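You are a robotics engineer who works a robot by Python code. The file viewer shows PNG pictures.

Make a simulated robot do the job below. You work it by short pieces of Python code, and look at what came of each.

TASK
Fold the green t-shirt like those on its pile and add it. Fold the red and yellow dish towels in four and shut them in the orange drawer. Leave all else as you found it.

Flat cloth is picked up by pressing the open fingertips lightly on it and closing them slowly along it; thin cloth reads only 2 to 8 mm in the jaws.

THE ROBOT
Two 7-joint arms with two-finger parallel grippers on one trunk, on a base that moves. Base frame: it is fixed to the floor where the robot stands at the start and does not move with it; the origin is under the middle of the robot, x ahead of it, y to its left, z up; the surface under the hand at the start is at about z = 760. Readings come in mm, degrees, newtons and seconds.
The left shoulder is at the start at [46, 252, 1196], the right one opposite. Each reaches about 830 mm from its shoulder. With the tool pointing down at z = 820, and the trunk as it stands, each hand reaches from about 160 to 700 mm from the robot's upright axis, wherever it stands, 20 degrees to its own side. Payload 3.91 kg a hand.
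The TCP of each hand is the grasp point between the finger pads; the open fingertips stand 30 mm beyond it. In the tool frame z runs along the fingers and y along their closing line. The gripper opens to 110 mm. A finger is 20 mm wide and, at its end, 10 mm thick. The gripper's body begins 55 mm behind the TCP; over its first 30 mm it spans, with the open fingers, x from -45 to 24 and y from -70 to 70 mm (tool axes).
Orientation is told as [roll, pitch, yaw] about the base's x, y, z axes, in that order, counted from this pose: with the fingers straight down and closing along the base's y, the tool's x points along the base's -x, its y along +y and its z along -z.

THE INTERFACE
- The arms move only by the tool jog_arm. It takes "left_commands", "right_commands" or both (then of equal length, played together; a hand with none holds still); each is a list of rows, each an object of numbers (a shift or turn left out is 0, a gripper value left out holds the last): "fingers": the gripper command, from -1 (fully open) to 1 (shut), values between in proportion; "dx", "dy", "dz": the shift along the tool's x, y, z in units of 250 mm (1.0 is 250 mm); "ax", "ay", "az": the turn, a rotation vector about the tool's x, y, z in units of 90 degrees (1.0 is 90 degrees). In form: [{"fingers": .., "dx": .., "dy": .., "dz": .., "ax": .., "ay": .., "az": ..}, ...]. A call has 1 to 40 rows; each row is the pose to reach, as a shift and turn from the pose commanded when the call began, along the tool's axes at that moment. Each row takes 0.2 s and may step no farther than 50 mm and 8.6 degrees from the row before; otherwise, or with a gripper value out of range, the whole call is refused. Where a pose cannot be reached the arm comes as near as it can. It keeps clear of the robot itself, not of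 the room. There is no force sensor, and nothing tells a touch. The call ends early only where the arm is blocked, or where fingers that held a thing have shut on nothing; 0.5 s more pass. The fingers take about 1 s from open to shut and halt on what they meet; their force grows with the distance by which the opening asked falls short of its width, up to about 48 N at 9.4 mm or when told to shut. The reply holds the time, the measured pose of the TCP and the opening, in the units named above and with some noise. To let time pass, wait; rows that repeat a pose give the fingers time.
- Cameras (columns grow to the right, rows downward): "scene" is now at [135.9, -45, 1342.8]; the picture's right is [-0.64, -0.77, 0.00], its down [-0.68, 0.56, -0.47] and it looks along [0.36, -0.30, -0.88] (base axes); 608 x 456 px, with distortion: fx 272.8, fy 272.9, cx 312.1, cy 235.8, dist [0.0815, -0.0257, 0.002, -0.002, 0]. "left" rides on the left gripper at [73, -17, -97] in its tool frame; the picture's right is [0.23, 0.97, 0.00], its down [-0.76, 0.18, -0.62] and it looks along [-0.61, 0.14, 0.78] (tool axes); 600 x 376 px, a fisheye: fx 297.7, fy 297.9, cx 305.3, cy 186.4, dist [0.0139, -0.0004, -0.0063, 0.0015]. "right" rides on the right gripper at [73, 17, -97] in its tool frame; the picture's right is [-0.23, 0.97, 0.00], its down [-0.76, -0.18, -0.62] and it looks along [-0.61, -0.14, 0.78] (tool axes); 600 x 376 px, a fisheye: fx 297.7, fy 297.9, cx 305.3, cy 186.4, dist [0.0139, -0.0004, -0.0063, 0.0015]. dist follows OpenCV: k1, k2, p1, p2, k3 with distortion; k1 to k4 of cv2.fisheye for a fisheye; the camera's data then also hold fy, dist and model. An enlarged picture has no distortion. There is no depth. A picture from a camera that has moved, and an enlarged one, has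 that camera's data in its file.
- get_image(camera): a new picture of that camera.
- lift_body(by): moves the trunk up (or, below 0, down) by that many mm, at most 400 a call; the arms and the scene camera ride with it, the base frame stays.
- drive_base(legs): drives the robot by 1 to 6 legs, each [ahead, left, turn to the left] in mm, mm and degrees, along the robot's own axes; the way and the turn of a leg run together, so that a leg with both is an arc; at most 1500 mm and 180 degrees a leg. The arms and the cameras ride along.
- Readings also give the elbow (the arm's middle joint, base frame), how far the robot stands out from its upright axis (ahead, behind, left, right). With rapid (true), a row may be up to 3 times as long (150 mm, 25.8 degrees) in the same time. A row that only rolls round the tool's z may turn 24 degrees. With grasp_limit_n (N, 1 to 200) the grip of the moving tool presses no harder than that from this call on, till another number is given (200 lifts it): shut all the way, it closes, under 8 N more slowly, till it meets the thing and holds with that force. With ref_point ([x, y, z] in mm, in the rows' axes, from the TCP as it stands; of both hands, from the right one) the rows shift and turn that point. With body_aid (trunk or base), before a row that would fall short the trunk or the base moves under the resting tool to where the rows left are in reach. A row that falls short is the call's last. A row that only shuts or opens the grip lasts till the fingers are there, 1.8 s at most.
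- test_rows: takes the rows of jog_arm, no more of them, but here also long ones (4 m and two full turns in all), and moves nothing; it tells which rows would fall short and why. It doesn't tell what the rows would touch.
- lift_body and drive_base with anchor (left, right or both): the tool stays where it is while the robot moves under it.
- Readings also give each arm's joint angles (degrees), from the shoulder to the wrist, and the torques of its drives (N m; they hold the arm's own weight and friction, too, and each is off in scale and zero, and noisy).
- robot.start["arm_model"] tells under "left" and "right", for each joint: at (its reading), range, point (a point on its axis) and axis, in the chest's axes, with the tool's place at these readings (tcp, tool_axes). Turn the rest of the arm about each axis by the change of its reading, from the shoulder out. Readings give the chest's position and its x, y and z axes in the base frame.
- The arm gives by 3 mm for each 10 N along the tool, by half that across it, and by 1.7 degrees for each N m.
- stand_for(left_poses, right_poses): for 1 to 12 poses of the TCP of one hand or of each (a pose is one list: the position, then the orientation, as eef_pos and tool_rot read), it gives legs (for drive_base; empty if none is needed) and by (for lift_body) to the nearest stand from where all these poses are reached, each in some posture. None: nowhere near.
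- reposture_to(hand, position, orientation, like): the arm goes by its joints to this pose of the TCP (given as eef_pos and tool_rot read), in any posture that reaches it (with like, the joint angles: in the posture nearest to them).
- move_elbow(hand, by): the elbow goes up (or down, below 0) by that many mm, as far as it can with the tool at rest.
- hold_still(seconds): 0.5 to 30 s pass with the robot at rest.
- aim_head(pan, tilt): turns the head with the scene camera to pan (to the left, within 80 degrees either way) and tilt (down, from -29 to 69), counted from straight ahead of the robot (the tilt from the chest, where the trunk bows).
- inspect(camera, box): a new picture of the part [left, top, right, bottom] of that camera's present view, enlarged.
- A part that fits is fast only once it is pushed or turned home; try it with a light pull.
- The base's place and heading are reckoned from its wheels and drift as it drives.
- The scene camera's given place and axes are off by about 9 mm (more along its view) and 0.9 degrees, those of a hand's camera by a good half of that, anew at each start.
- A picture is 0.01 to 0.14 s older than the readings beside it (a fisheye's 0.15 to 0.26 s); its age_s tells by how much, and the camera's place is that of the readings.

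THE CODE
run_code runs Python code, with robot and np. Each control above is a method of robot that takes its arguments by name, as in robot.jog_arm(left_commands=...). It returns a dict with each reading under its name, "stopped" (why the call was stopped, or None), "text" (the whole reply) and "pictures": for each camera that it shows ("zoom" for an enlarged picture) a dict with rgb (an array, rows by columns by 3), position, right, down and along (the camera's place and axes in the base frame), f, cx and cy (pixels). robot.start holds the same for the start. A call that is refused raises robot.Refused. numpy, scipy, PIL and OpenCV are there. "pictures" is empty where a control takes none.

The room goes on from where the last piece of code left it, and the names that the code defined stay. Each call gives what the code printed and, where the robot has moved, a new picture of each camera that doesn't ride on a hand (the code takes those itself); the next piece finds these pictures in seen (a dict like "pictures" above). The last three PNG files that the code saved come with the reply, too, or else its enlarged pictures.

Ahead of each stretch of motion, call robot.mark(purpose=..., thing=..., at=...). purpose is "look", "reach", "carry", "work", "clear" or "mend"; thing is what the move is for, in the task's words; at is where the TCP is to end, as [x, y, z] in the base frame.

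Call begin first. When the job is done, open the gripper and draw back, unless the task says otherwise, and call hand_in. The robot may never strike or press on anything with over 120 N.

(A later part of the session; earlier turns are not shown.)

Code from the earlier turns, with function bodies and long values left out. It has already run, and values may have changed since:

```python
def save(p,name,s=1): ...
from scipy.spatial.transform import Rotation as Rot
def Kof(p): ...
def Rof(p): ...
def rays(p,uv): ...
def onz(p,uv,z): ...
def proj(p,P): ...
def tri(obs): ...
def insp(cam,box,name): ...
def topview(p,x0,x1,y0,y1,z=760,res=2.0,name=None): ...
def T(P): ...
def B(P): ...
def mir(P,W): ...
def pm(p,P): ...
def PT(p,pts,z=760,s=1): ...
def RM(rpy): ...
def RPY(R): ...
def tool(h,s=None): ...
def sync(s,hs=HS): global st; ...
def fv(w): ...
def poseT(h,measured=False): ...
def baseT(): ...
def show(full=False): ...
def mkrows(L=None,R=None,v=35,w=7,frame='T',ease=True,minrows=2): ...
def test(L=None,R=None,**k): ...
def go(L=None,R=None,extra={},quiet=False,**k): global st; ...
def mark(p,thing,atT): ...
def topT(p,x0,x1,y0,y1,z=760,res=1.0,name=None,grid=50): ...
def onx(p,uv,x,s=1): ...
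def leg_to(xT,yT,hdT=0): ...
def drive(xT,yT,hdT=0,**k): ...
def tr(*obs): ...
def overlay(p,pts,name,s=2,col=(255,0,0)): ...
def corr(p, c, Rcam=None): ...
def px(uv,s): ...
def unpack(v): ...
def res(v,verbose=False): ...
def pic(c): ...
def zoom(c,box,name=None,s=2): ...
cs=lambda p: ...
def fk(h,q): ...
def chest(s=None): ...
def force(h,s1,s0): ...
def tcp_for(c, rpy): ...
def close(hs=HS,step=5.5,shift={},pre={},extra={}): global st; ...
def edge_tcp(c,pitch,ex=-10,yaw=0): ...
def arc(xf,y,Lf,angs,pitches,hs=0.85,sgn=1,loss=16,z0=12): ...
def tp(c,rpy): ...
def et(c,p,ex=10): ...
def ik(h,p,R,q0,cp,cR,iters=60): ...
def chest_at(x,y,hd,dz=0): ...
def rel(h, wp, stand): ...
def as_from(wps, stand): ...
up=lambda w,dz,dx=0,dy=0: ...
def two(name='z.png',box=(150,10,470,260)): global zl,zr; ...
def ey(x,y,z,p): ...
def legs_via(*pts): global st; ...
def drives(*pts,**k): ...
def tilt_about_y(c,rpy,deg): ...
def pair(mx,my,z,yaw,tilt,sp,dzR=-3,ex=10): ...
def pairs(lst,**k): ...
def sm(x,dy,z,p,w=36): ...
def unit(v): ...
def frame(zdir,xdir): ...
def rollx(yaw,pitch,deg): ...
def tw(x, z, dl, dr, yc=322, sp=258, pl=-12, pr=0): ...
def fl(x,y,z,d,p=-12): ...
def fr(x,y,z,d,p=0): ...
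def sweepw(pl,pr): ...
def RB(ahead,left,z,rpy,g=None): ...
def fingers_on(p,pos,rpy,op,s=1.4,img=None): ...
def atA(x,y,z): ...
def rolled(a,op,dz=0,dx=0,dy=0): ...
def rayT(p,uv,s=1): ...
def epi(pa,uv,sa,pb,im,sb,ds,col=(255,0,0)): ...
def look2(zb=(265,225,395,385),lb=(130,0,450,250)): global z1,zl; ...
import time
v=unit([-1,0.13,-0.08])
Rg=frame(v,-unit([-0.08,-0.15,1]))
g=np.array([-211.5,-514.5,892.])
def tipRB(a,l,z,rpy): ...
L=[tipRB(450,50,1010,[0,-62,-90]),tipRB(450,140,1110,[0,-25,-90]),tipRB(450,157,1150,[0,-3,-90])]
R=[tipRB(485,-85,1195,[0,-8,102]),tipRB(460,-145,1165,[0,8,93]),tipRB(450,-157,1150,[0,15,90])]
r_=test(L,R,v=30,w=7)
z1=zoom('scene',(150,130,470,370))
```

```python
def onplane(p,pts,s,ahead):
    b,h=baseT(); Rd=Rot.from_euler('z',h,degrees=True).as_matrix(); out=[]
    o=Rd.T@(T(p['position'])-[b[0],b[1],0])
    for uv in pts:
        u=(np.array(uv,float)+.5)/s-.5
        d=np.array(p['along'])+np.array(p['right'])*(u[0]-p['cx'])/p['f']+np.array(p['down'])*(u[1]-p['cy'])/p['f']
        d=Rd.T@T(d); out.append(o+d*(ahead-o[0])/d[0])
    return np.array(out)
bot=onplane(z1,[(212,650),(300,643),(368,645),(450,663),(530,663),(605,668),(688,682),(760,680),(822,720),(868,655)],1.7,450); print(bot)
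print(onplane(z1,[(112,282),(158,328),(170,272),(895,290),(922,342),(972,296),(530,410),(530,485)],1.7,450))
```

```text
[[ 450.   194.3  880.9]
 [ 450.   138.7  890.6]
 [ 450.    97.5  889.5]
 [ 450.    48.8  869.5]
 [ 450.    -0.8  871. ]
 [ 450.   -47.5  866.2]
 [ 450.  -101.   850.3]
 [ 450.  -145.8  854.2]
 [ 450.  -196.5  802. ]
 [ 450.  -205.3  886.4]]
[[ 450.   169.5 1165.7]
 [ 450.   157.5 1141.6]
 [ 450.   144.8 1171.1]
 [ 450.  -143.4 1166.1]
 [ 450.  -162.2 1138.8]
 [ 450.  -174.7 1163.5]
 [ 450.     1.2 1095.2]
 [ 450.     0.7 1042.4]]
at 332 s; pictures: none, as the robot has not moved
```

```python
L=[tipRB(420,186,1140,[0,-3,-90])]; R=[tipRB(420,-186,1140,[0,8,90])]
r_=test(L,R,v=14)
mark('carry','yellow dish towel',[560,740,1100])
go(L,R,v=14)
z1=zoom('scene',(130,130,490,400)); save(z1['rgb'],'a.png',1.5)
print(legs_via((-20,230,-52),(205,555,0)))
```

```text
5 rows: every row is in reach
l T [ -30.6 -509.1 1169. ] [ -0.3  -3.  175.6] err [-1.2 -1.4 -1. ] w 1.9 elb [ 217.4 -325.3 1427. ]
r T [-398.6 -480.  1168.5] [-0.1  8.3 -4.5] err [-1.  -1.3 -1.2] w 1.9 elb [-637.7 -326.2 1344. ]
base (array([-183.5,  -74.2]), np.float64(-94.5)) chest [-186.3 -105.  1199.9] clock 334.0 stopped None
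[[-249.92250384123395, 249.8957385572439, 42.5], [61.85931151228356, 404.48123157227485, 52.0]]
at 335 s; pictures: scene, a.png
```

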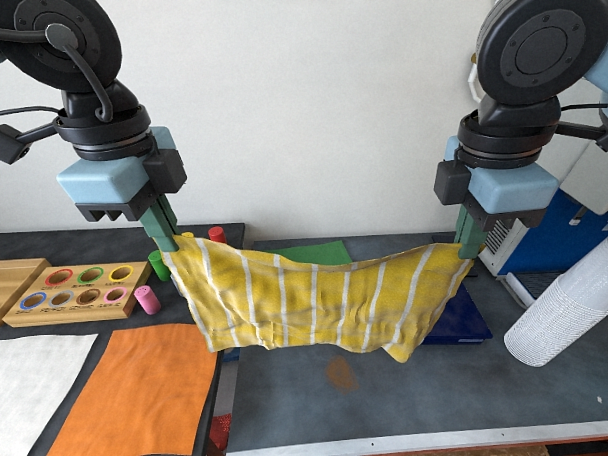

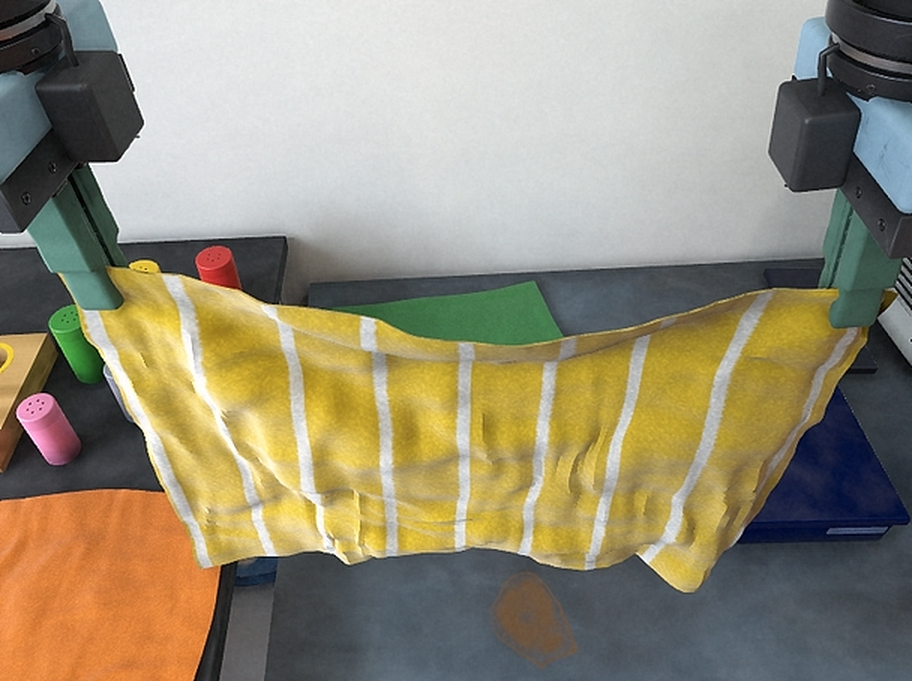

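```python
drives((-40,230,-48),(205,555,0))
st=robot.aim_head(pan=12,tilt=48)
time.sleep(2)
p=pic('scene'); topT(p,350,1200,0,1200,z=763,res=1.3,name='a.png',grid=100); two('z.png',(0,0,600,376))
```

```text
l T [ 624.8  733.2 1169.6] [ -0.1  -2.7 -90.6] err [0. 0. 0.] w 1.9 elb [ 425.7  967.1 1428.1]
r T [ 621.5  364.6 1168.9] [ 0.   7.7 89.3] err [0. 0. 0.] w 1.9 elb [ 484.4  114.7 1343.1]
base (array([207. , 554.4]), np.float64(-0.40000000000000213)) chest [ 233.   550.3 1199.6] clock 341.9 stopped None
at 344 s; pictures: scene, a.png, z.png
```

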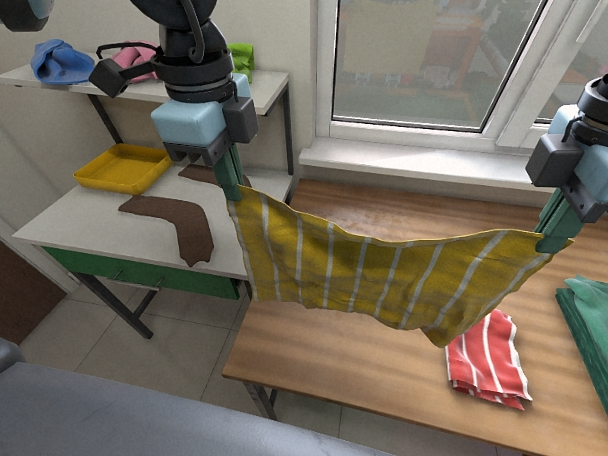

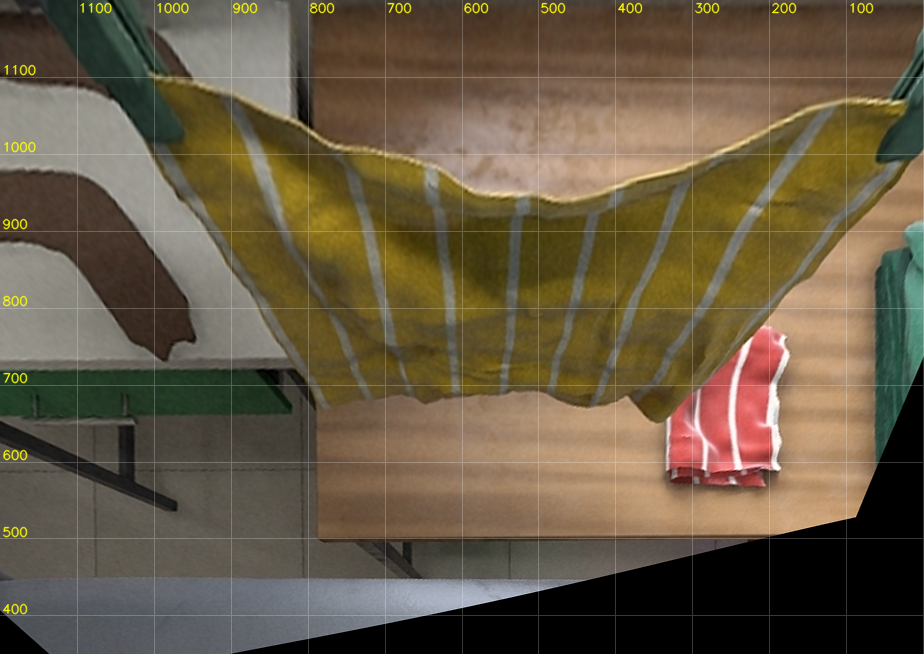

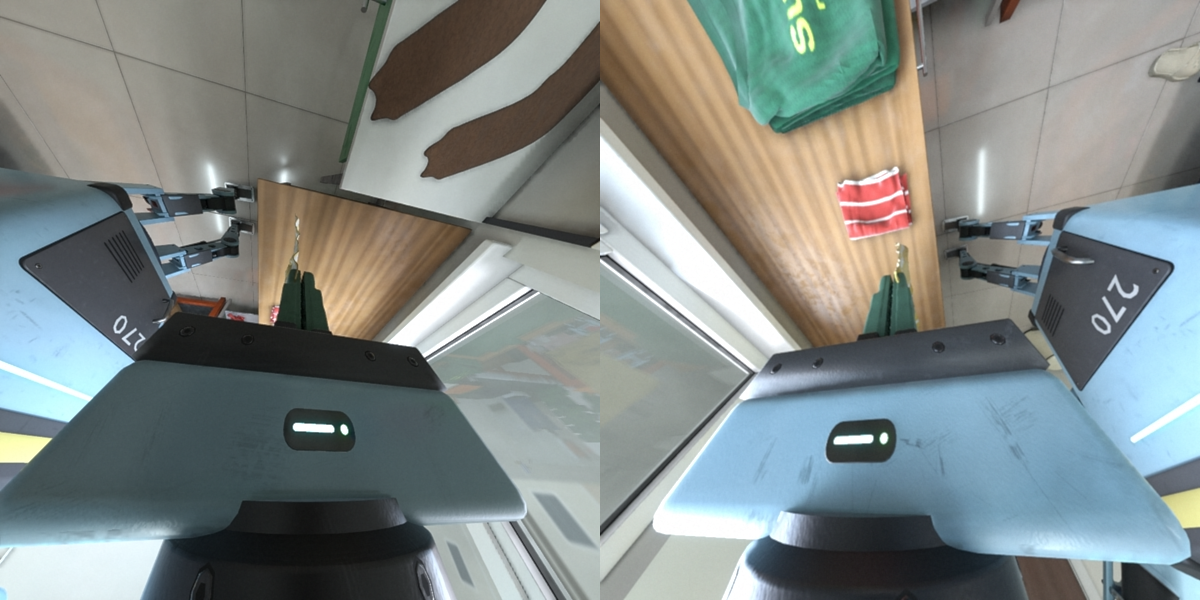

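```python
two('z.png',(235,70,385,220)); z1=zoom('scene',(370,265,500,360)); save(z1['rgb'],'a.png',1.3)
print(onplane(p,[(253,300),(443,347),(420,328),(465,330)],1,412))
```

```text
[[ 412.   199.   858.8]
 [ 412.  -195.6  827.9]
 [ 412.  -134.8  886.4]
 [ 412.  -203.6  912.6]]
at 344 s; pictures: z.png, a.png
```

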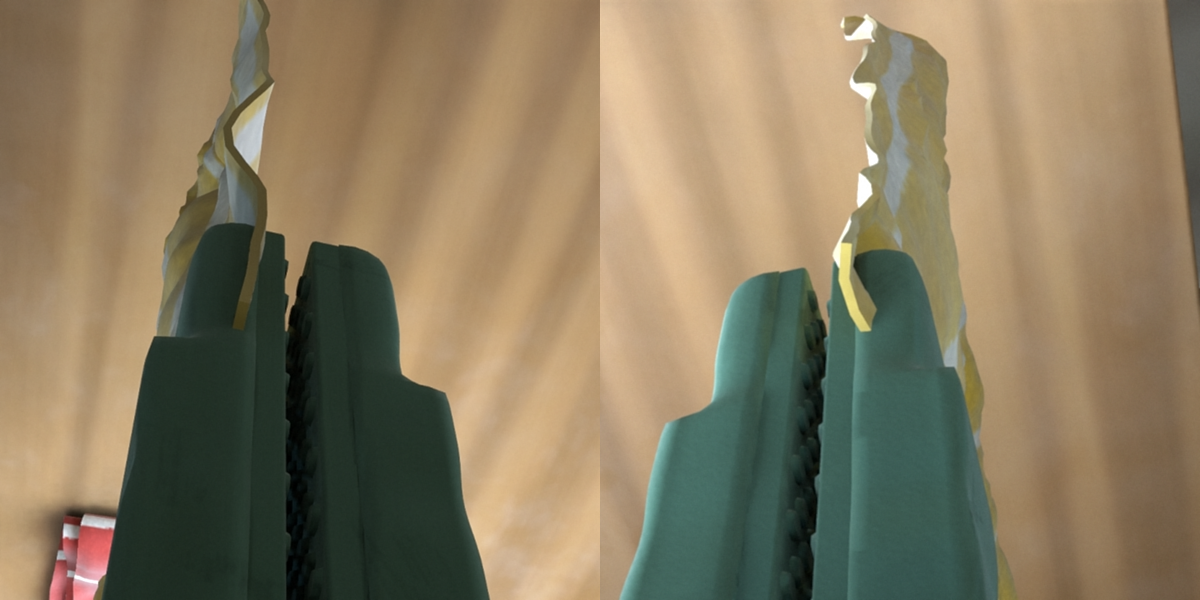

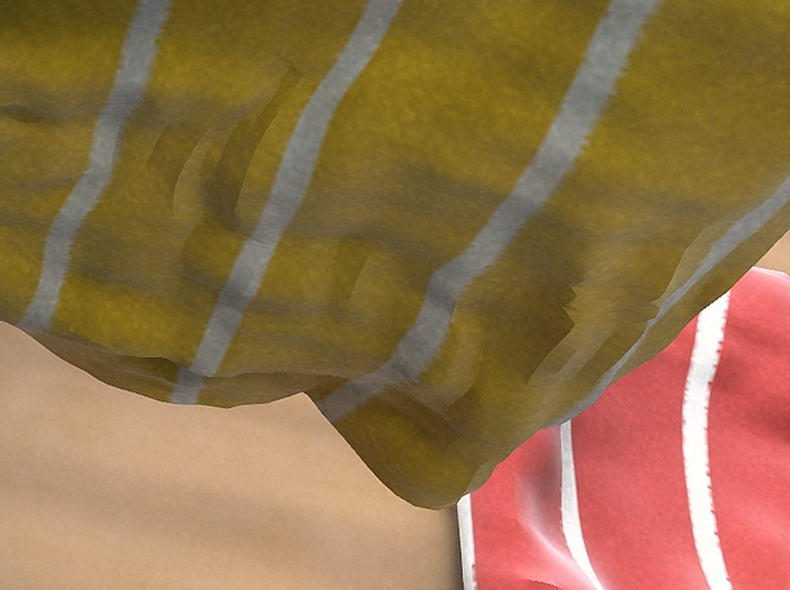

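```python
def tw2(x,z,d,yc=560,sp=378,pl=-3,pr=5):
    a,b=tw(x,z,d,d,yc,sp,pl,pr); return (*a,0),(*b,0)
lst=[tw2(575,1100,3),tw2(540,1050,6),tw2(557,1015,8),tw2(626,993,8),tw2(712,920,6),tw2(778,852,0)]
L=[x[0] for x in lst];R=[x[1] for x in lst]
back=[tw2(725,876,-8),tw2(668,862,-20),tw2(615,820,-36),tw2(577,774,-48)]
r_=test(L,R,v=28)
test(L+[x[0] for x in back],R+[x[1] for x in back],v=40)
```

```text
18 rows: every row is in reach
21 rows: left hand would fall short: row 19, 20, 21 (row 19: joint 5, 7 at its end (1 is at the shoulder); short by 22.0 mm and 4.0 degrees; another posture of the arm reaches the last pose; with body_aid the robot looks for a place from which the rows are in reach)
at 344 s; pictures: scene
```

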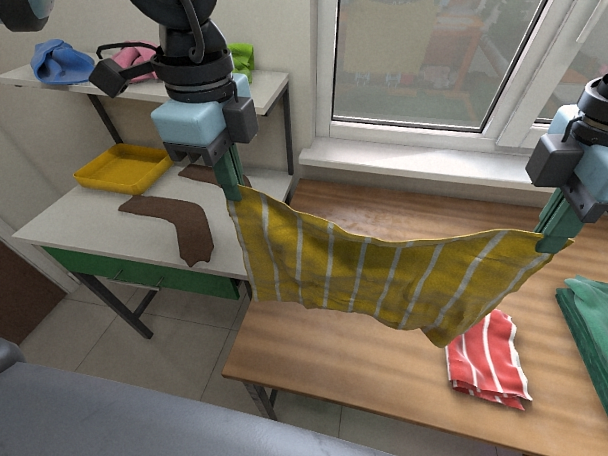

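```python
show(True)
print([ (j['range']) for j in robot.start['arm_model']['left']['joints']] if isinstance(robot.start['arm_model']['left'],dict) and 'joints' in robot.start['arm_model']['left'] else robot.start['arm_model']['left'])
for dd,plv in ((-40,-3),(-32,-3),(-48,-12),(-40,-12),(-40,-20)):
    back=[tw2(725,876,-8),tw2(668,862,dd*.42,pl=(plv-3)/2),tw2(615,820,dd*.75,pl=plv),tw2(577,774,dd,pl=plv)]
    print(dd,plv,end=' '); test(L+[x[0] for x in back],R+[x[1] for x in back],v=30)
```

```text
l T [ 625.4  734.4 1169.2] [ -0.1  -2.8 -90.5] err [ 0.6  1.2 -0.4] w 1.9 elb [ 425.3  968.2 1428. ]
   q [168.9, 33.6, -134.5, 111.3, -45.4, 71.2, 141.3] tau [13.58, -1.75, 8.31, -3.66, -0.11, -0.01, 0.21]
r T [ 621.7  365.6 1169. ] [ 0.1  7.8 89.3] err [0.1 1.  0.1] w 1.9 elb [ 485.1  115.  1343. ]
   q [144.4, 38.0, -102.3, 109.8, 115.0, -97.2, -21.0] tau [14.23, -1.84, 7.17, -2.78, -0.24, -0.07, 0.03]
base (array([207.1, 554.7]), np.float64(-0.40000000000000213)) chest [ 233.3  551.4 1199.8] clock 343.4 stopped None
{'at': [70.7, 9.82, -77.0, 84.91, 51.05, -90.79, 70.66], 'range': [[-66.0, 170.0], [-23.0, 147.0], [-147.0, 147.0], [2.0, 144.0], [-164.0, 164.0], [-115.0, 115.0], [-172.0, 172.0]], 'point': [[20.0, 182.0, 0.0], [20.0, 252.0, 0.0], [112.9, 269.0, -32.5], [336.4, 279.9, -103.6], [394.4, 195.1, -101.2], [459.7, -1.5, -74.5], [478.6, -1.5, -126.2]], 'axis': [[0.0, -1.0, 0.0], [0.3305, 0.0, 0.9438], [-0.93, -0.1705, 0.3256], [-0.2858, -0.2216, -0.9323], [-0.3128, 0.9412, -0.1278], [-0.8841, -0.3377, -0.323], [-0.3428, -0.0011, 0.9394]], 'slides': [False, False, False, False, False, False, False], 'tcp': [524.8, -1.3, -253.0], 'tool_axes': [[-0.9394, -0.007, -0.3428], [-0.0069, 1.0, -0.0014], [0.3428, 0.0011, -0.9394]]}
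-40 -3 26 rows: left hand would fall short: row 24, 25, 26 (row 24: joint 5, 7 at its end (1 is at the shoulder); short by 8.0 mm and 2.0 degrees; another posture of the arm reaches the last pose; with body_aid the robot looks for a place from which the rows are in reach)
-32 -3 25 rows: left hand would fall short: row 25 (row 25: joint 5, 7 at its end (1 is at the shoulder); short by 15.0 mm and 2.0 degrees; another posture of the arm reaches the last pose; with body_aid the robot looks for a place from which the rows are in reach)
-48 -12 26 rows: left hand would fall short: row 24, 25, 26 (row 24: joint 5, 7 at its end (1 is at the shoulder); short by 28.0 mm and 5.0 degrees; another posture of the arm reaches the last pose; with body_aid the robot looks for a place from which the rows are in reach)
-40 -12 26 rows: left hand would fall short: row 24, 25, 26 (row 24: joint 5, 7 at its end (1 is at the shoulder); short by 4.0 mm and 1.0 degrees; another posture of the arm reaches the last pose; with body_aid the robot looks for a place from which the rows are in reach)
-40 -20 26 rows: every row is in reach
at 344 s; pictures: scene
```

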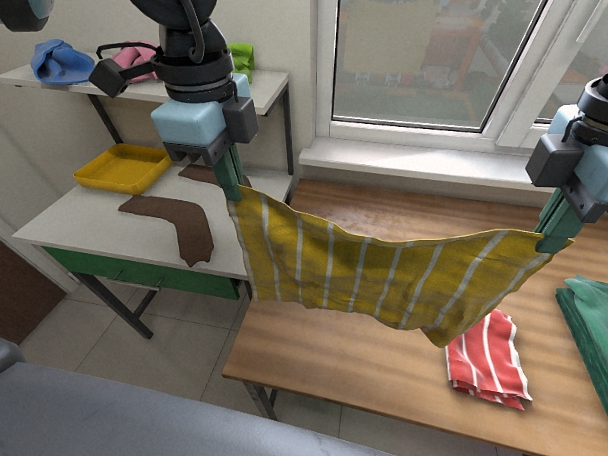

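```python
def lay(sx): return [tw2(575+sx,1100,3),tw2(540+sx,1050,6),tw2(557+sx,1015,8),tw2(626+sx,993,8),tw2(712+sx,920,4),tw2(776+sx,852,-4)]
def bk(sx,dd,plv): return [tw2(725+sx,876,-10),tw2(668+sx,862,dd*.45,pl=(plv-3)/2),tw2(615+sx,820,dd*.78,pl=plv),tw2(577+sx,774,dd,pl=plv)]
for sx,dd,plv in ((25,-44,-10),(25,-42,-14),(40,-44,-10),(40,-42,-6),(25,-46,-20)):
    a=lay(sx)+bk(sx,dd,plv); print(sx,dd,plv,end=' '); test([x[0] for x in a],[x[1] for x in a],v=30)
```

```text
25 -44 -10 25 rows: left hand would fall short: row 23, 24, 25 (row 23: joint 5, 7 at its end (1 is at the shoulder); short by 13.0 mm and 2.0 degrees; another posture of the arm reaches the last pose; with body_aid the robot looks for a place from which the rows are in reach)
25 -42 -14 25 rows: left hand would fall short: row 23, 24, 25 (row 23: joint 5, 7 at its end (1 is at the shoulder); short by 5.0 mm and 1.0 degrees; another posture of the arm reaches the last pose; with body_aid the robot looks for a place from which the rows are in reach)
40 -44 -10 25 rows: left hand would fall short: row 23, 24, 25 (row 23: joint 5, 7 at its end (1 is at the shoulder); short by 9.0 mm and 2.0 degrees; another posture of the arm reaches the last pose; with body_aid the robot looks for a place from which the rows are in reach)
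40 -42 -6 25 rows: left hand would fall short: row 23, 24, 25 (row 23: joint 5, 7 at its end (1 is at the shoulder); short by 4.0 mm and 1.0 degrees; another posture of the arm reaches the last pose; with body_aid the robot looks for a place from which the rows are in reach)
25 -46 -20 25 rows: every row is in reach
at 344 s; pictures: scene
```

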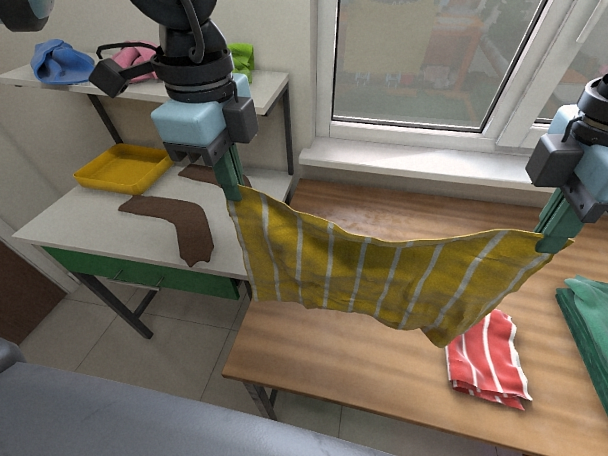

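```python
a=lay(20); L=[x[0] for x in a];R=[x[1] for x in a]
mark('work','yellow dish towel',L[-1][0])
go(L,R,v=27)
p=pic('scene'); topT(p,470,900,280,830,z=765,res=0.6,name='a.png'); two('z.png',(100,0,500,280))
```

```text
l T [794.6 751.3 881.1] [  4.   -3.  -90.2] err [ 0.7  0.8 -0.8] w 1.9 elb [ 564.   924.3 1217.1]
r T [794.2 374.3 881.4] [-4.   4.8 89.4] err [ 0.3  0.7 -0.4] w 1.9 elb [ 567.8  197.3 1182.9]
base (array([207.1, 554.7]), np.float64(-0.40000000000000213)) chest [ 233.1  551.4 1200.3] clock 347.7 stopped None
at 348 s; pictures: scene, a.png, z.png
```

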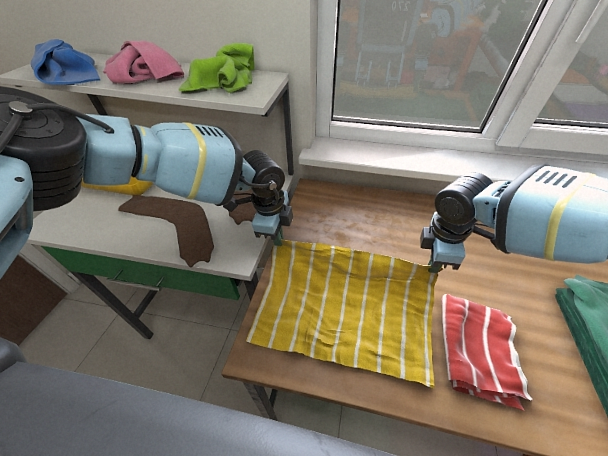

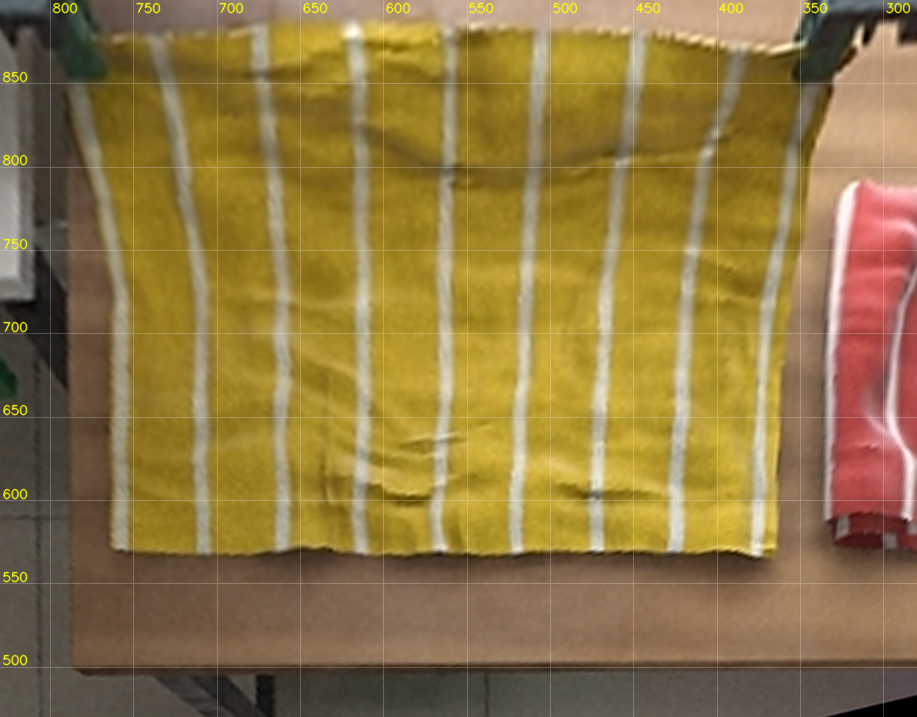

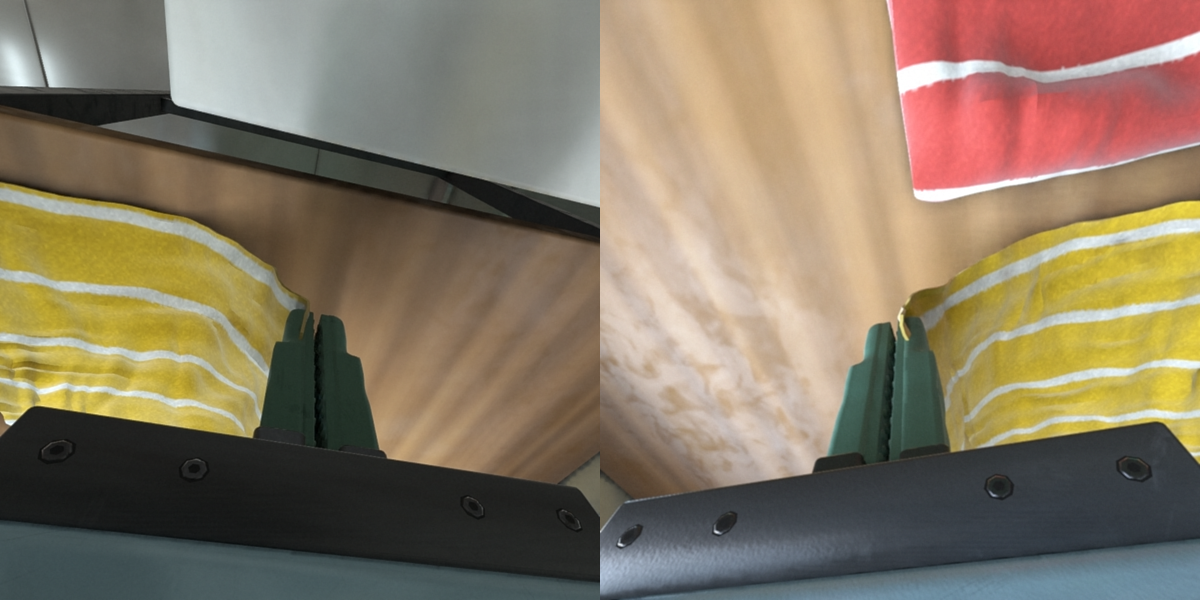

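```python
def two2(x,z,d,plv,yl,yr,dzr=-3):
    return (*fl(x,yl,z,d,plv),0),(*fr(x,yr,z+dzr,d,5),0)
a=[two2(748,872,-10,-5,750,372,0),two2(690,858,-20,-11,749,372,-1),two2(638,818,-34,-19,748,372,-3),two2(598,779,-44,-20,748,372,-5)]
L=[x[0] for x in a];R=[x[1] for x in a]
r_=test(L,R,v=22)
if 'every row' in r_['text']:
    mark('work','yellow dish towel',L[-1][0])
    go(L,R,v=22)
    p=pic('scene'); topT(p,470,900,280,830,z=768,res=0.6,name='a.png'); two('z.png',(100,0,500,300))
```

```text
14 rows: every row is in reach
l T [578.9 758.3 798.9] [  45.8  -14.3 -104.1] err [ 0.5  0.1 -0.4] w 1.9 elb [ 204.5 1003.8  930.1]
r T [577.5 374.3 795.7] [-44.    3.7  86.5] err [ 0.2 -0.3  0.2] w 1.9 elb [ 506.7  123.1 1072.1]
base (array([207.1, 554.7]), np.float64(-0.40000000000000213)) chest [ 233.4  551.5 1199.6] clock 354.2 stopped None
at 354 s; pictures: scene, a.png, z.png
```

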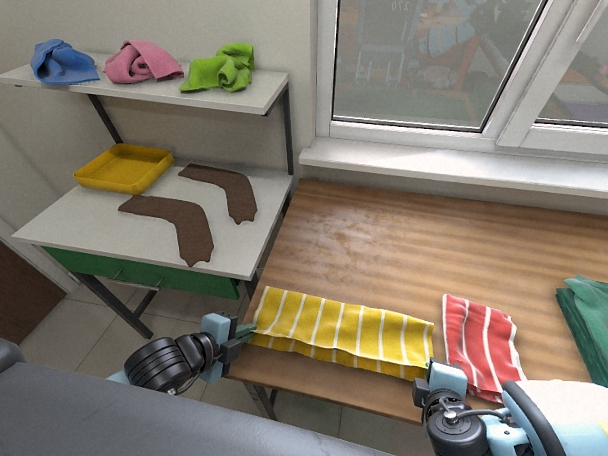

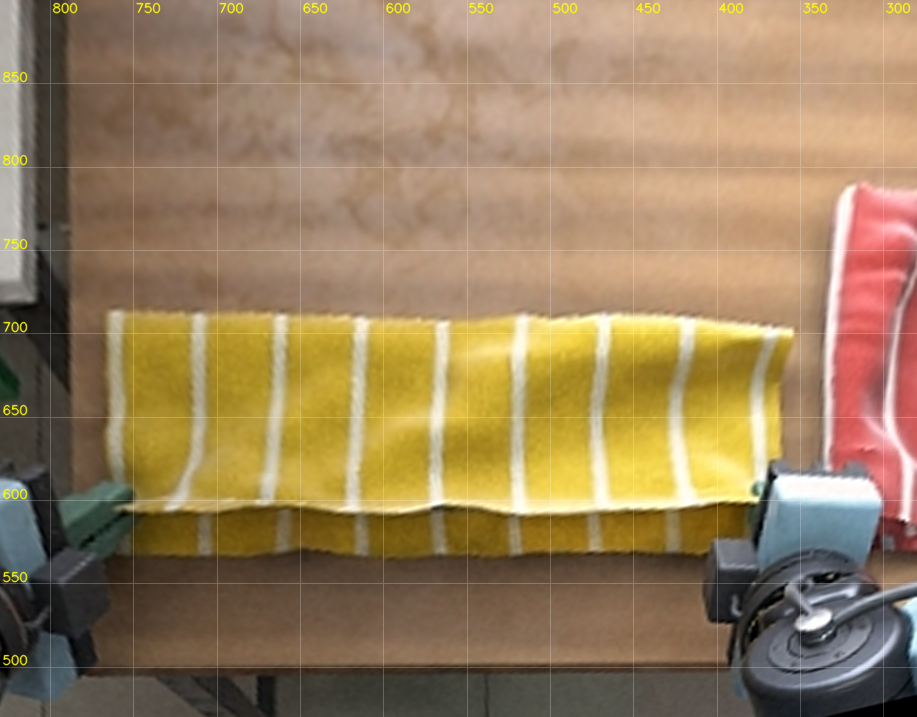

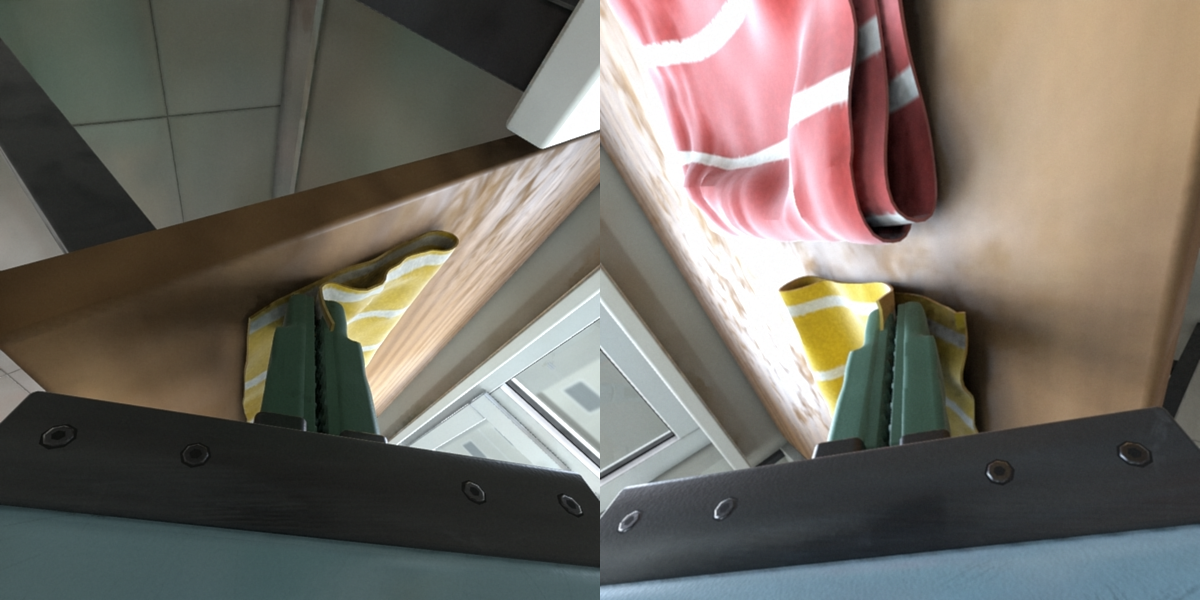

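```python
L=[(*fl(601,748,783,-44,-20),14),(*fl(584,751,784,-43,-20),15),(*fl(556,757,783,-42,-20),15),(*fl(560,770,850,-25,-18),30)]
R=[(*fr(601,372,778,-44,5),14),(*fr(584,371,779,-44,5),15),(*fr(556,370,778,-44,5),15),(*fr(560,385,850,-25,0),30)]
r_=test(L,R,v=16)
if 'every row' in r_['text']:
    mark('clear','yellow dish towel',L[-1][0])
    go(L,R,v=16)
    p=pic('scene'); topT(p,470,900,280,830,z=768,res=0.6,name='a.png'); two('z.png',(100,0,500,300)); show(True)
```

```text
10 rows: every row is in reach
l T [549.2 779.4 875.4] [ 25.9 -16.3 -97.7] err [ 1.2  0.1 -0.5] w 28.8 elb [ 243.4 1016.8  935. ]
r T [548.2 384.5 877.3] [-25.   -0.1  90.2] err [ 0.8 -0.5  0.1] w 30.2 elb [ 501.1   88.2 1129.1]
base (array([207.1, 554.7]), np.float64(-0.40000000000000213)) chest [ 233.6  551.5 1199.5] clock 356.6 stopped None
l T [549.2 779.4 875.4] [ 25.9 -16.3 -97.7] err [ 1.2  0.1 -0.5] w 28.8 elb [ 243.4 1016.8  935. ]
   q [11.3, 40.8, -11.3, 141.4, -141.0, 83.7, 127.6] tau [5.23, 4.75, 5.66, 5.43, -0.25, -0.33, 0.11]
r T [548.2 384.5 877.3] [-25.   -0.1  90.2] err [ 0.8 -0.5  0.1] w 30.2 elb [ 501.1   88.2 1129.1]
   q [99.0, 43.6, -112.8, 140.5, 35.7, -83.6, 15.2] tau [11.51, 0.05, 5.7, 3.04, -0.6, -0.12, 0.11]
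base (array([207.1, 554.7]), np.float64(-0.40000000000000213)) chest [ 233.6  551.5 1199.5] clock 356.6 stopped None
at 357 s; pictures: scene, a.png, z.png
```

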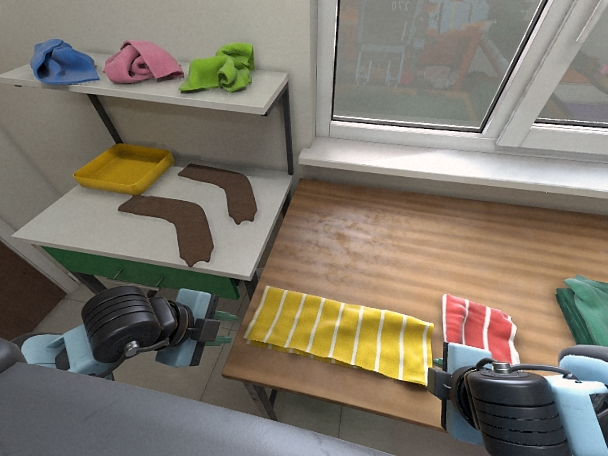

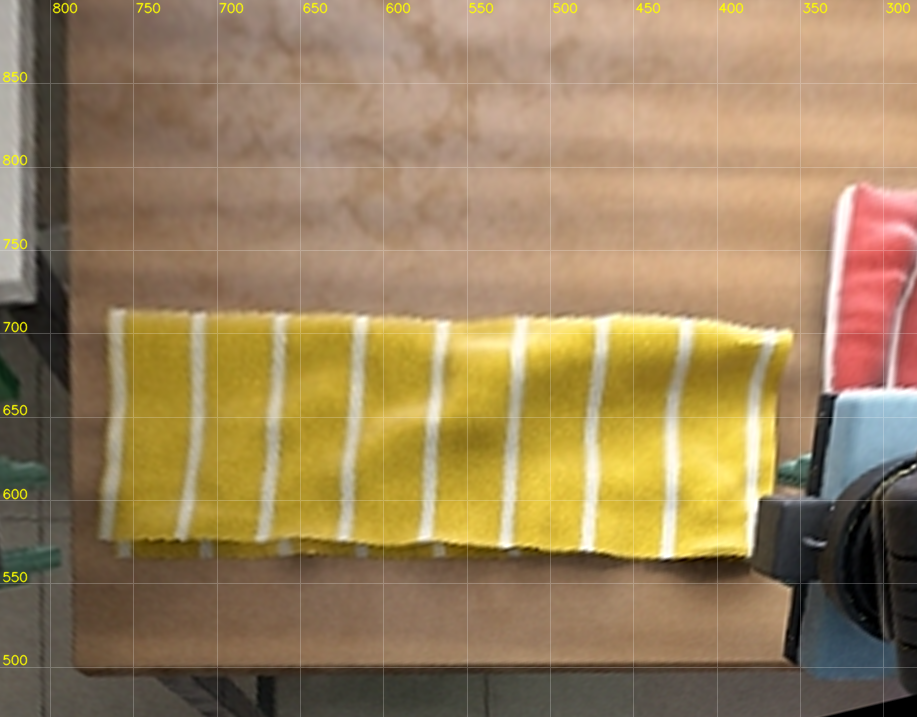

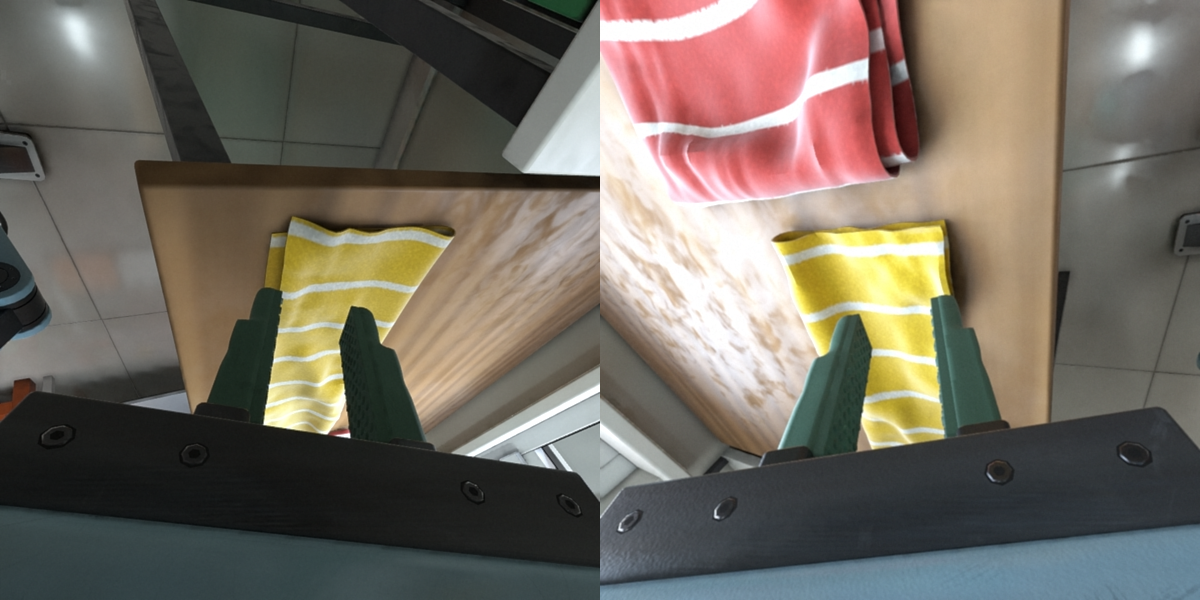

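```python
def e2(x,y,z,pitch,roll):
    # lowest fingertip edge line at (x,y,z), closing along y; roll>0: fingers point toward +y
    R=Rot.from_euler('x',roll,degrees=True).as_matrix()@RM([0,pitch,0]); ex=-10 if pitch>0 else 10
    return (np.array([x,y,z],float)-R@[ex,0,30.],R)
def pr2(y,z,roll,g,pf=12,pn=-20,xf=697,xn=583,dz=-3):
    return (*e2(xf,y,z,pf,roll),g),(*e2(xn,y,z+dz,pn,roll),g)
pre=[pr2(751,840,-2,46),pr2(751,766,-2,46)]
upp=[pr2(725,800,-4,0),pr2(660,880,0,0),pr2(585,915,8,0)]
dn2=[pr2(585,915,8,0),pr2(520,885,18,0),pr2(460,830,27,0),pr2(405,782,32,0)]
print(pre[0][0][1][:,2],dn2[-1][0][1][:,2])
for stand in ((210,700,-10),(212,690,-20),(212,730,-20),(212,660,0)):
    a=pre+upp
    Lw=[(np.array([600,790,900.]),RM([10,-5,-50]),40)]+[x[0] for x in a]; Rw=[x[1] for x in a]; Rw=[(np.array([540,600,900.]),RM([-10,-10,45]),40)]+Rw
    print(stand,end=' '); test(as_from(Lw,stand),as_from(Rw,stand),v=40,w=8)
```

```text
[-0.2 -0.  -1. ] [-0.2  0.5 -0.8]
(210, 700, -10) 25 rows: left hand would fall short: row 6, 7, 8, 9, 10, 11, 12, 13, 14, 15, 16, 17, 18, 19, 20, 21, 22, 23, 24, 25 (row 6: joint 6, 7 at its end (1 is at the shoulder); short by 4.0 mm and 3.0 degrees; another posture of the arm reaches the last pose; with body_aid the robot looks for a place from which the rows are in reach)
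right hand would fall short: row 16, 17, 18, 19 (row 16: the arm would meet the other arm; short by 10.0 mm and 1.0 degrees; another posture of the arm reaches the last pose; with body_aid the robot looks for a place from which the rows are in reach)
(212, 690, -20) 27 rows: left hand would fall short: row 3, 4, 5, 6, 8, 9, 10, 11, 12, 13, 14, 15, 16, 17, 18, 19, 20, 21, 22, 23, 24, 25, 26, 27 (row 3: joint 4 at its end (1 is at the shoulder); short by 3.0 mm and 3.0 degrees; another posture of the arm reaches the last pose; with body_aid the robot looks for a place from which the rows are in reach)
right hand would fall short: row 16, 17, 18, 19, 20, 21 (row 16: the arm would meet the other arm; short by 8.0 mm and 3.0 degrees; another posture of the arm reaches the last pose; with body_aid the robot looks for a place from which the rows are in reach)
(212, 730, -20) 27 rows: left hand would fall short: row 7, 8, 9, 10, 11, 12, 13, 14, 15, 16, 17, 18, 19, 20, 21, 22, 23, 24, 25, 26, 27 (row 7: joint 4, 6, 7 at its end (1 is at the shoulder); short by 4.0 mm and 5.0 degrees; another posture of the arm reaches the last pose; with body_aid the robot looks for a place from which the rows are in reach)
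right hand would fall short: row 18, 19, 20, 21 (row 18: the arm would meet the other arm; short by 20.0 mm and 0.0 degrees; another posture of the arm reaches the last pose; with body_aid the robot looks for a place from which the rows are in reach)
(212, 660, 0) 24 rows: left hand would fall short: row 6, 7, 8, 9, 10, 11, 12, 13, 14, 15, 16, 17, 18, 19, 20, 21, 22, 23, 24 (row 6: joint 6, 7 at its end (1 is at the shoulder); short by 11.0 mm and 5.0 degrees; another posture of the arm reaches the last pose; with body_aid the robot looks for a place from which the rows are in reach)
right hand would fall short: row 14, 15, 16, 17, 18 (row 14: the arm would meet the other arm; short by 12.0 mm and 6.0 degrees; another posture of the arm reaches the last pose; with body_aid the robot looks for a place from which the rows are in reach)
at 357 s; pictures: scene
```

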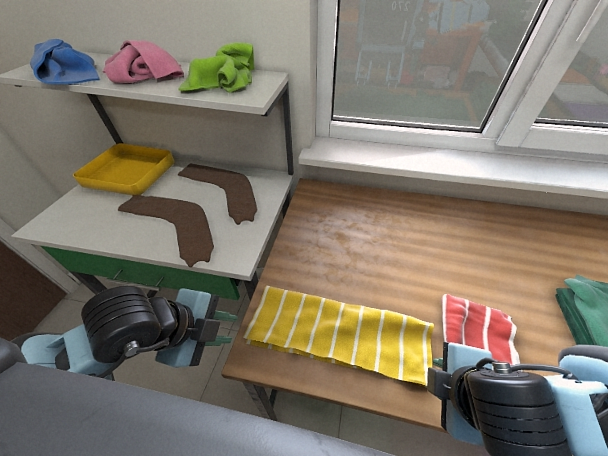

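```python
FL=np.diag([-1.,-1,1])
def pr2(y,z,roll,g,pf=8,pn=-16,xf=697,xn=583,dz=-3):
    a=e2(xf,y,z,pf,roll)
    return (a[0],a[1]@FL,g),(*e2(xn,y,z+dz,pn,roll),g)
pre=[pr2(751,840,-2,46),pr2(751,766,-2,46)]
upp=[pr2(725,800,-4,0),pr2(660,880,0,0),pr2(585,915,8,0)]
dn2=[pr2(585,915,8,0),pr2(520,885,18,0),pr2(460,830,27,0),pr2(405,782,32,0)]
for stand in ((210,700,-10),(212,690,-20),(212,730,-20),(212,660,0)):
    a=pre+upp
    Lw=[(np.array([640,790,900.]),RM([10,-5,-130]),40)]+[x[0] for x in a]; Rw=[x[1] for x in a]; Rw=[(np.array([560,600,900.]),RM([-10,-10,45]),40)]+Rw
    print(stand,end=' '); test(as_from(Lw,stand),as_from(Rw,stand),v=40,w=8)
for stand in ((280,400,-10),(280,400,-20),(240,420,-15),(260,370,-20)):
    a=dn2
    Lw=[(np.array([640,790,900.]),RM([10,-5,-130]),40)]+as_from([x[0] for x in a],stand); Rw=[(np.array([560,450,900.]),RM([-10,-10,45]),40)]+as_from([x[1] for x in a],stand)
    print(stand,end=' '); test(Lw,Rw,v=40,w=8)
```

```text
(210, 700, -10) 23 rows: every row is in reach
(212, 690, -20) 23 rows: every row is in reach
(212, 730, -20) 22 rows: every row is in reach
(212, 660, 0) 24 rows: every row is in reach
(280, 400, -10) 25 rows: right hand would fall short: row 16, 17, 18 (row 16: the arm would meet the robot's body; short by 20.0 mm and 3.0 degrees; another posture of the arm reaches the last pose; with body_aid the robot looks for a place from which the rows are in reach)
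(280, 400, -20) 27 rows: right hand would fall short: row 16, 17, 18, 19, 20 (row 16: the arm would meet the robot's body; short by 20.0 mm and 1.0 degrees; another posture of the arm reaches the last pose; with body_aid the robot looks for a place from which the rows are in reach)
(240, 420, -15) 25 rows: right hand would fall short: row 16, 17, 18 (row 16: the arm would meet the robot's body; short by 22.0 mm and 3.0 degrees; another posture of the arm reaches the last pose; with body_aid the robot looks for a place from which the rows are in reach)
(260, 370, -20) 28 rows: right hand would fall short: row 16, 17, 18, 19, 20, 21, 22 (row 16: the arm would meet the robot's body; short by 19.0 mm and 1.0 degrees; another posture of the arm reaches the last pose; with body_aid the robot looks for a place from which the rows are in reach)
at 357 s; pictures: scene
```

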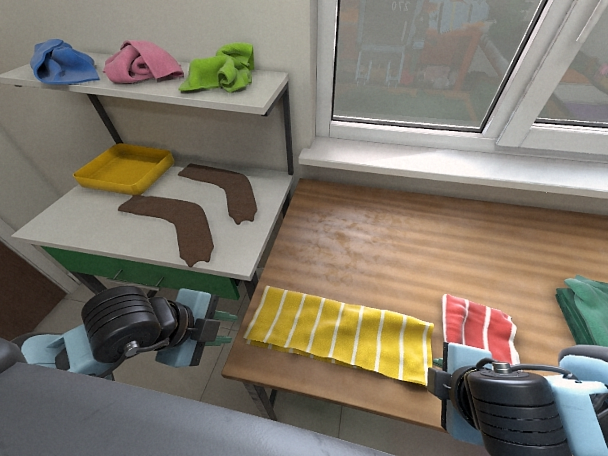

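```python
a=pre+upp
for stand in ((207,555,0),(207,600,0),(207,620,-5),(207,600,8)):
    Lw=[(np.array([640,790,900.]),RM([10,-5,-130]),40)]+[x[0] for x in a]; Rw=[(np.array([560,600,900.]),RM([-10,-10,45]),40)]+[x[1] for x in a]
    print(stand,end=' '); test(as_from(Lw,stand),as_from(Rw,stand),v=40,w=8)
for stand in ((210,470,0),(210,440,0),(210,470,-10),(220,420,0),(210,500,-20)):
    a=dn2
    Lw=[(np.array([640,790,900.]),RM([10,-5,-130]),40)]+as_from([x[0] for x in a],stand); Rw=[(np.array([560,450,900.]),RM([-10,-10,45]),40)]+as_from([x[1] for x in a],stand)
    print(stand,end=' '); test(Lw,Rw,v=40,w=8)
```

```text
(207, 555, 0) 24 rows: right hand would fall short: row 13, 14, 15, 16, 17, 18 (row 13: the arm would meet the robot's body; short by 11.0 mm and 4.0 degrees; another posture of the arm reaches the last pose; with body_aid the robot looks for a place from which the rows are in reach)
(207, 600, 0) 24 rows: every row is in reach
(207, 620, -5) 23 rows: every row is in reach
(207, 600, 8) 25 rows: every row is in reach
(210, 470, 0) 21 rows: left hand would fall short: row 19, 20, 21 (row 19: the arm would meet the robot's body; short by 10.0 mm and 1.0 degrees; no clear posture reaches the last pose from here; it does with the base 71.0 mm ahead and -71.0 to the left; it does with the tool turned by [-27.0, -10.0, -9.0] degrees about the base axes; with body_aid the robot looks for a place from which the rows are in reach)
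(210, 440, 0) 21 rows: left hand would fall short: row 20, 21 (row 20: the arm would meet the robot's body; short by 19.0 mm and 1.0 degrees; no clear posture reaches the last pose from here; it does with the base 0.0 mm ahead and -100.0 to the left; it does with the tool turned by [-27.0, -10.0, -9.0] degrees about the base axes; with body_aid the robot looks for a place from which the rows are in reach)
(210, 470, -10) 23 rows: left hand would fall short: row 23 (row 23: the arm would meet the robot's body; short by 3.0 mm and 0.0 degrees; the last pose is in reach with the trunk moved by -100.0 mm; with body_aid the robot looks for a place from which the rows are in reach)
(220, 420, 0) 23 rows: left hand would fall short: row 23 (row 23: the arm would meet the robot's body; short by 13.0 mm and 1.0 degrees; the last pose is in reach with the trunk moved by -100.0 mm; with body_aid the robot looks for a place from which the rows are in reach)
(210, 500, -20) 24 rows: every row is in reach
at 357 s; pictures: scene
```

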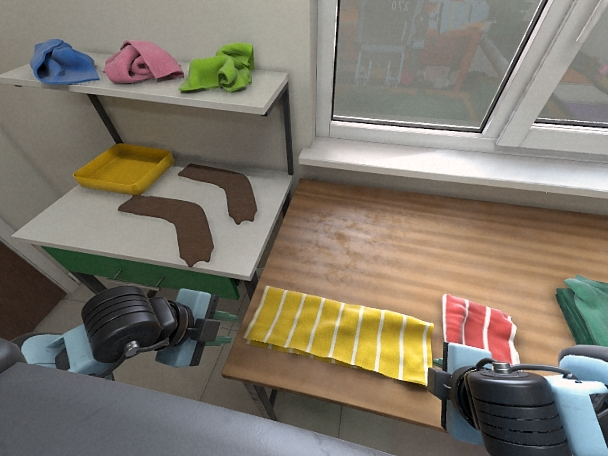

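```python
mark('reach','yellow dish towel',pre[1][0][0])
drive(207,618,0)
hov=pr2(751,815,-2,46)
L=[(np.array([645,800,900.]),RM([10,-5,-135]),40),hov[0]]; R=[(np.array([565,610,890.]),RM([-10,-10,40]),40),hov[1]]
r_=test(L,R,v=40,w=8); test(L+[pre[1][0]]+[x[0] for x in upp],R+[pre[1][1]]+[x[1] for x in upp],v=40,w=8)
if 'every row' in r_['text']:
    go(L,R,v=40,w=8); show(True)
    two('z.png',(150,20,450,300))
    p=pic('scene'); topT(p,470,900,280,830,z=768,res=0.6,name='a.png')
```

```text
l T [547.6 844.8 875.4] [ 26.  -16.3 -97.3] err [0. 0. 0.] w 28.8 elb [ 240.1 1079.4  935.9]
r T [550.1 450.2 877.3] [-25.1   0.   90.6] err [0. 0. 0.] w 30.2 elb [ 505.3  152.7 1128.9]
base (array([207.1, 615.1]), np.float64(0.09999999999999787)) chest [ 233.8  614.5 1199.6] clock 358.2 stopped None
14 rows: every row is in reach
22 rows: every row is in reach
l T [691.  751.4 846. ] [  1.7  -8.  179.7] err [-0.3 -0.7 -0.1] w 45.8 elb [ 510.3  985.3 1014.8]
r T [583.9 752.  843.7] [ -2.  -16.    0.5] err [-0.4 -0.1  0.1] w 45.1 elb [ 525.1  449.6 1019.9]
base (array([207. , 615.2]), np.float64(0.09999999999999787)) chest [ 234.2  614.  1198.9] clock 361.6 stopped None
l T [691.  751.4 846. ] [  1.7  -8.  179.7] err [-0.3 -0.7 -0.1] w 45.8 elb [ 510.3  985.3 1014.8]
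   q [73.6, 25.5, -62.6, 88.0, -116.1, 100.2, 53.2] tau [18.17, 0.58, 9.5, 4.42, -0.08, 0.0, 0.2]
r T [583.9 752.  843.7] [ -2.  -16.    0.5] err [-0.4 -0.1  0.1] w 45.1 elb [ 525.1  449.6 1019.9]
   q [78.3, -10.1, -88.3, 85.2, 41.5, -96.9, 91.8] tau [13.49, -6.27, 7.01, 3.8, -0.34, 0.12, 0.05]
base (array([207. , 615.2]), np.float64(0.09999999999999787)) chest [ 234.2  614.  1198.9] clock 361.6 stopped None
at 362 s; pictures: scene, z.png, a.png
```

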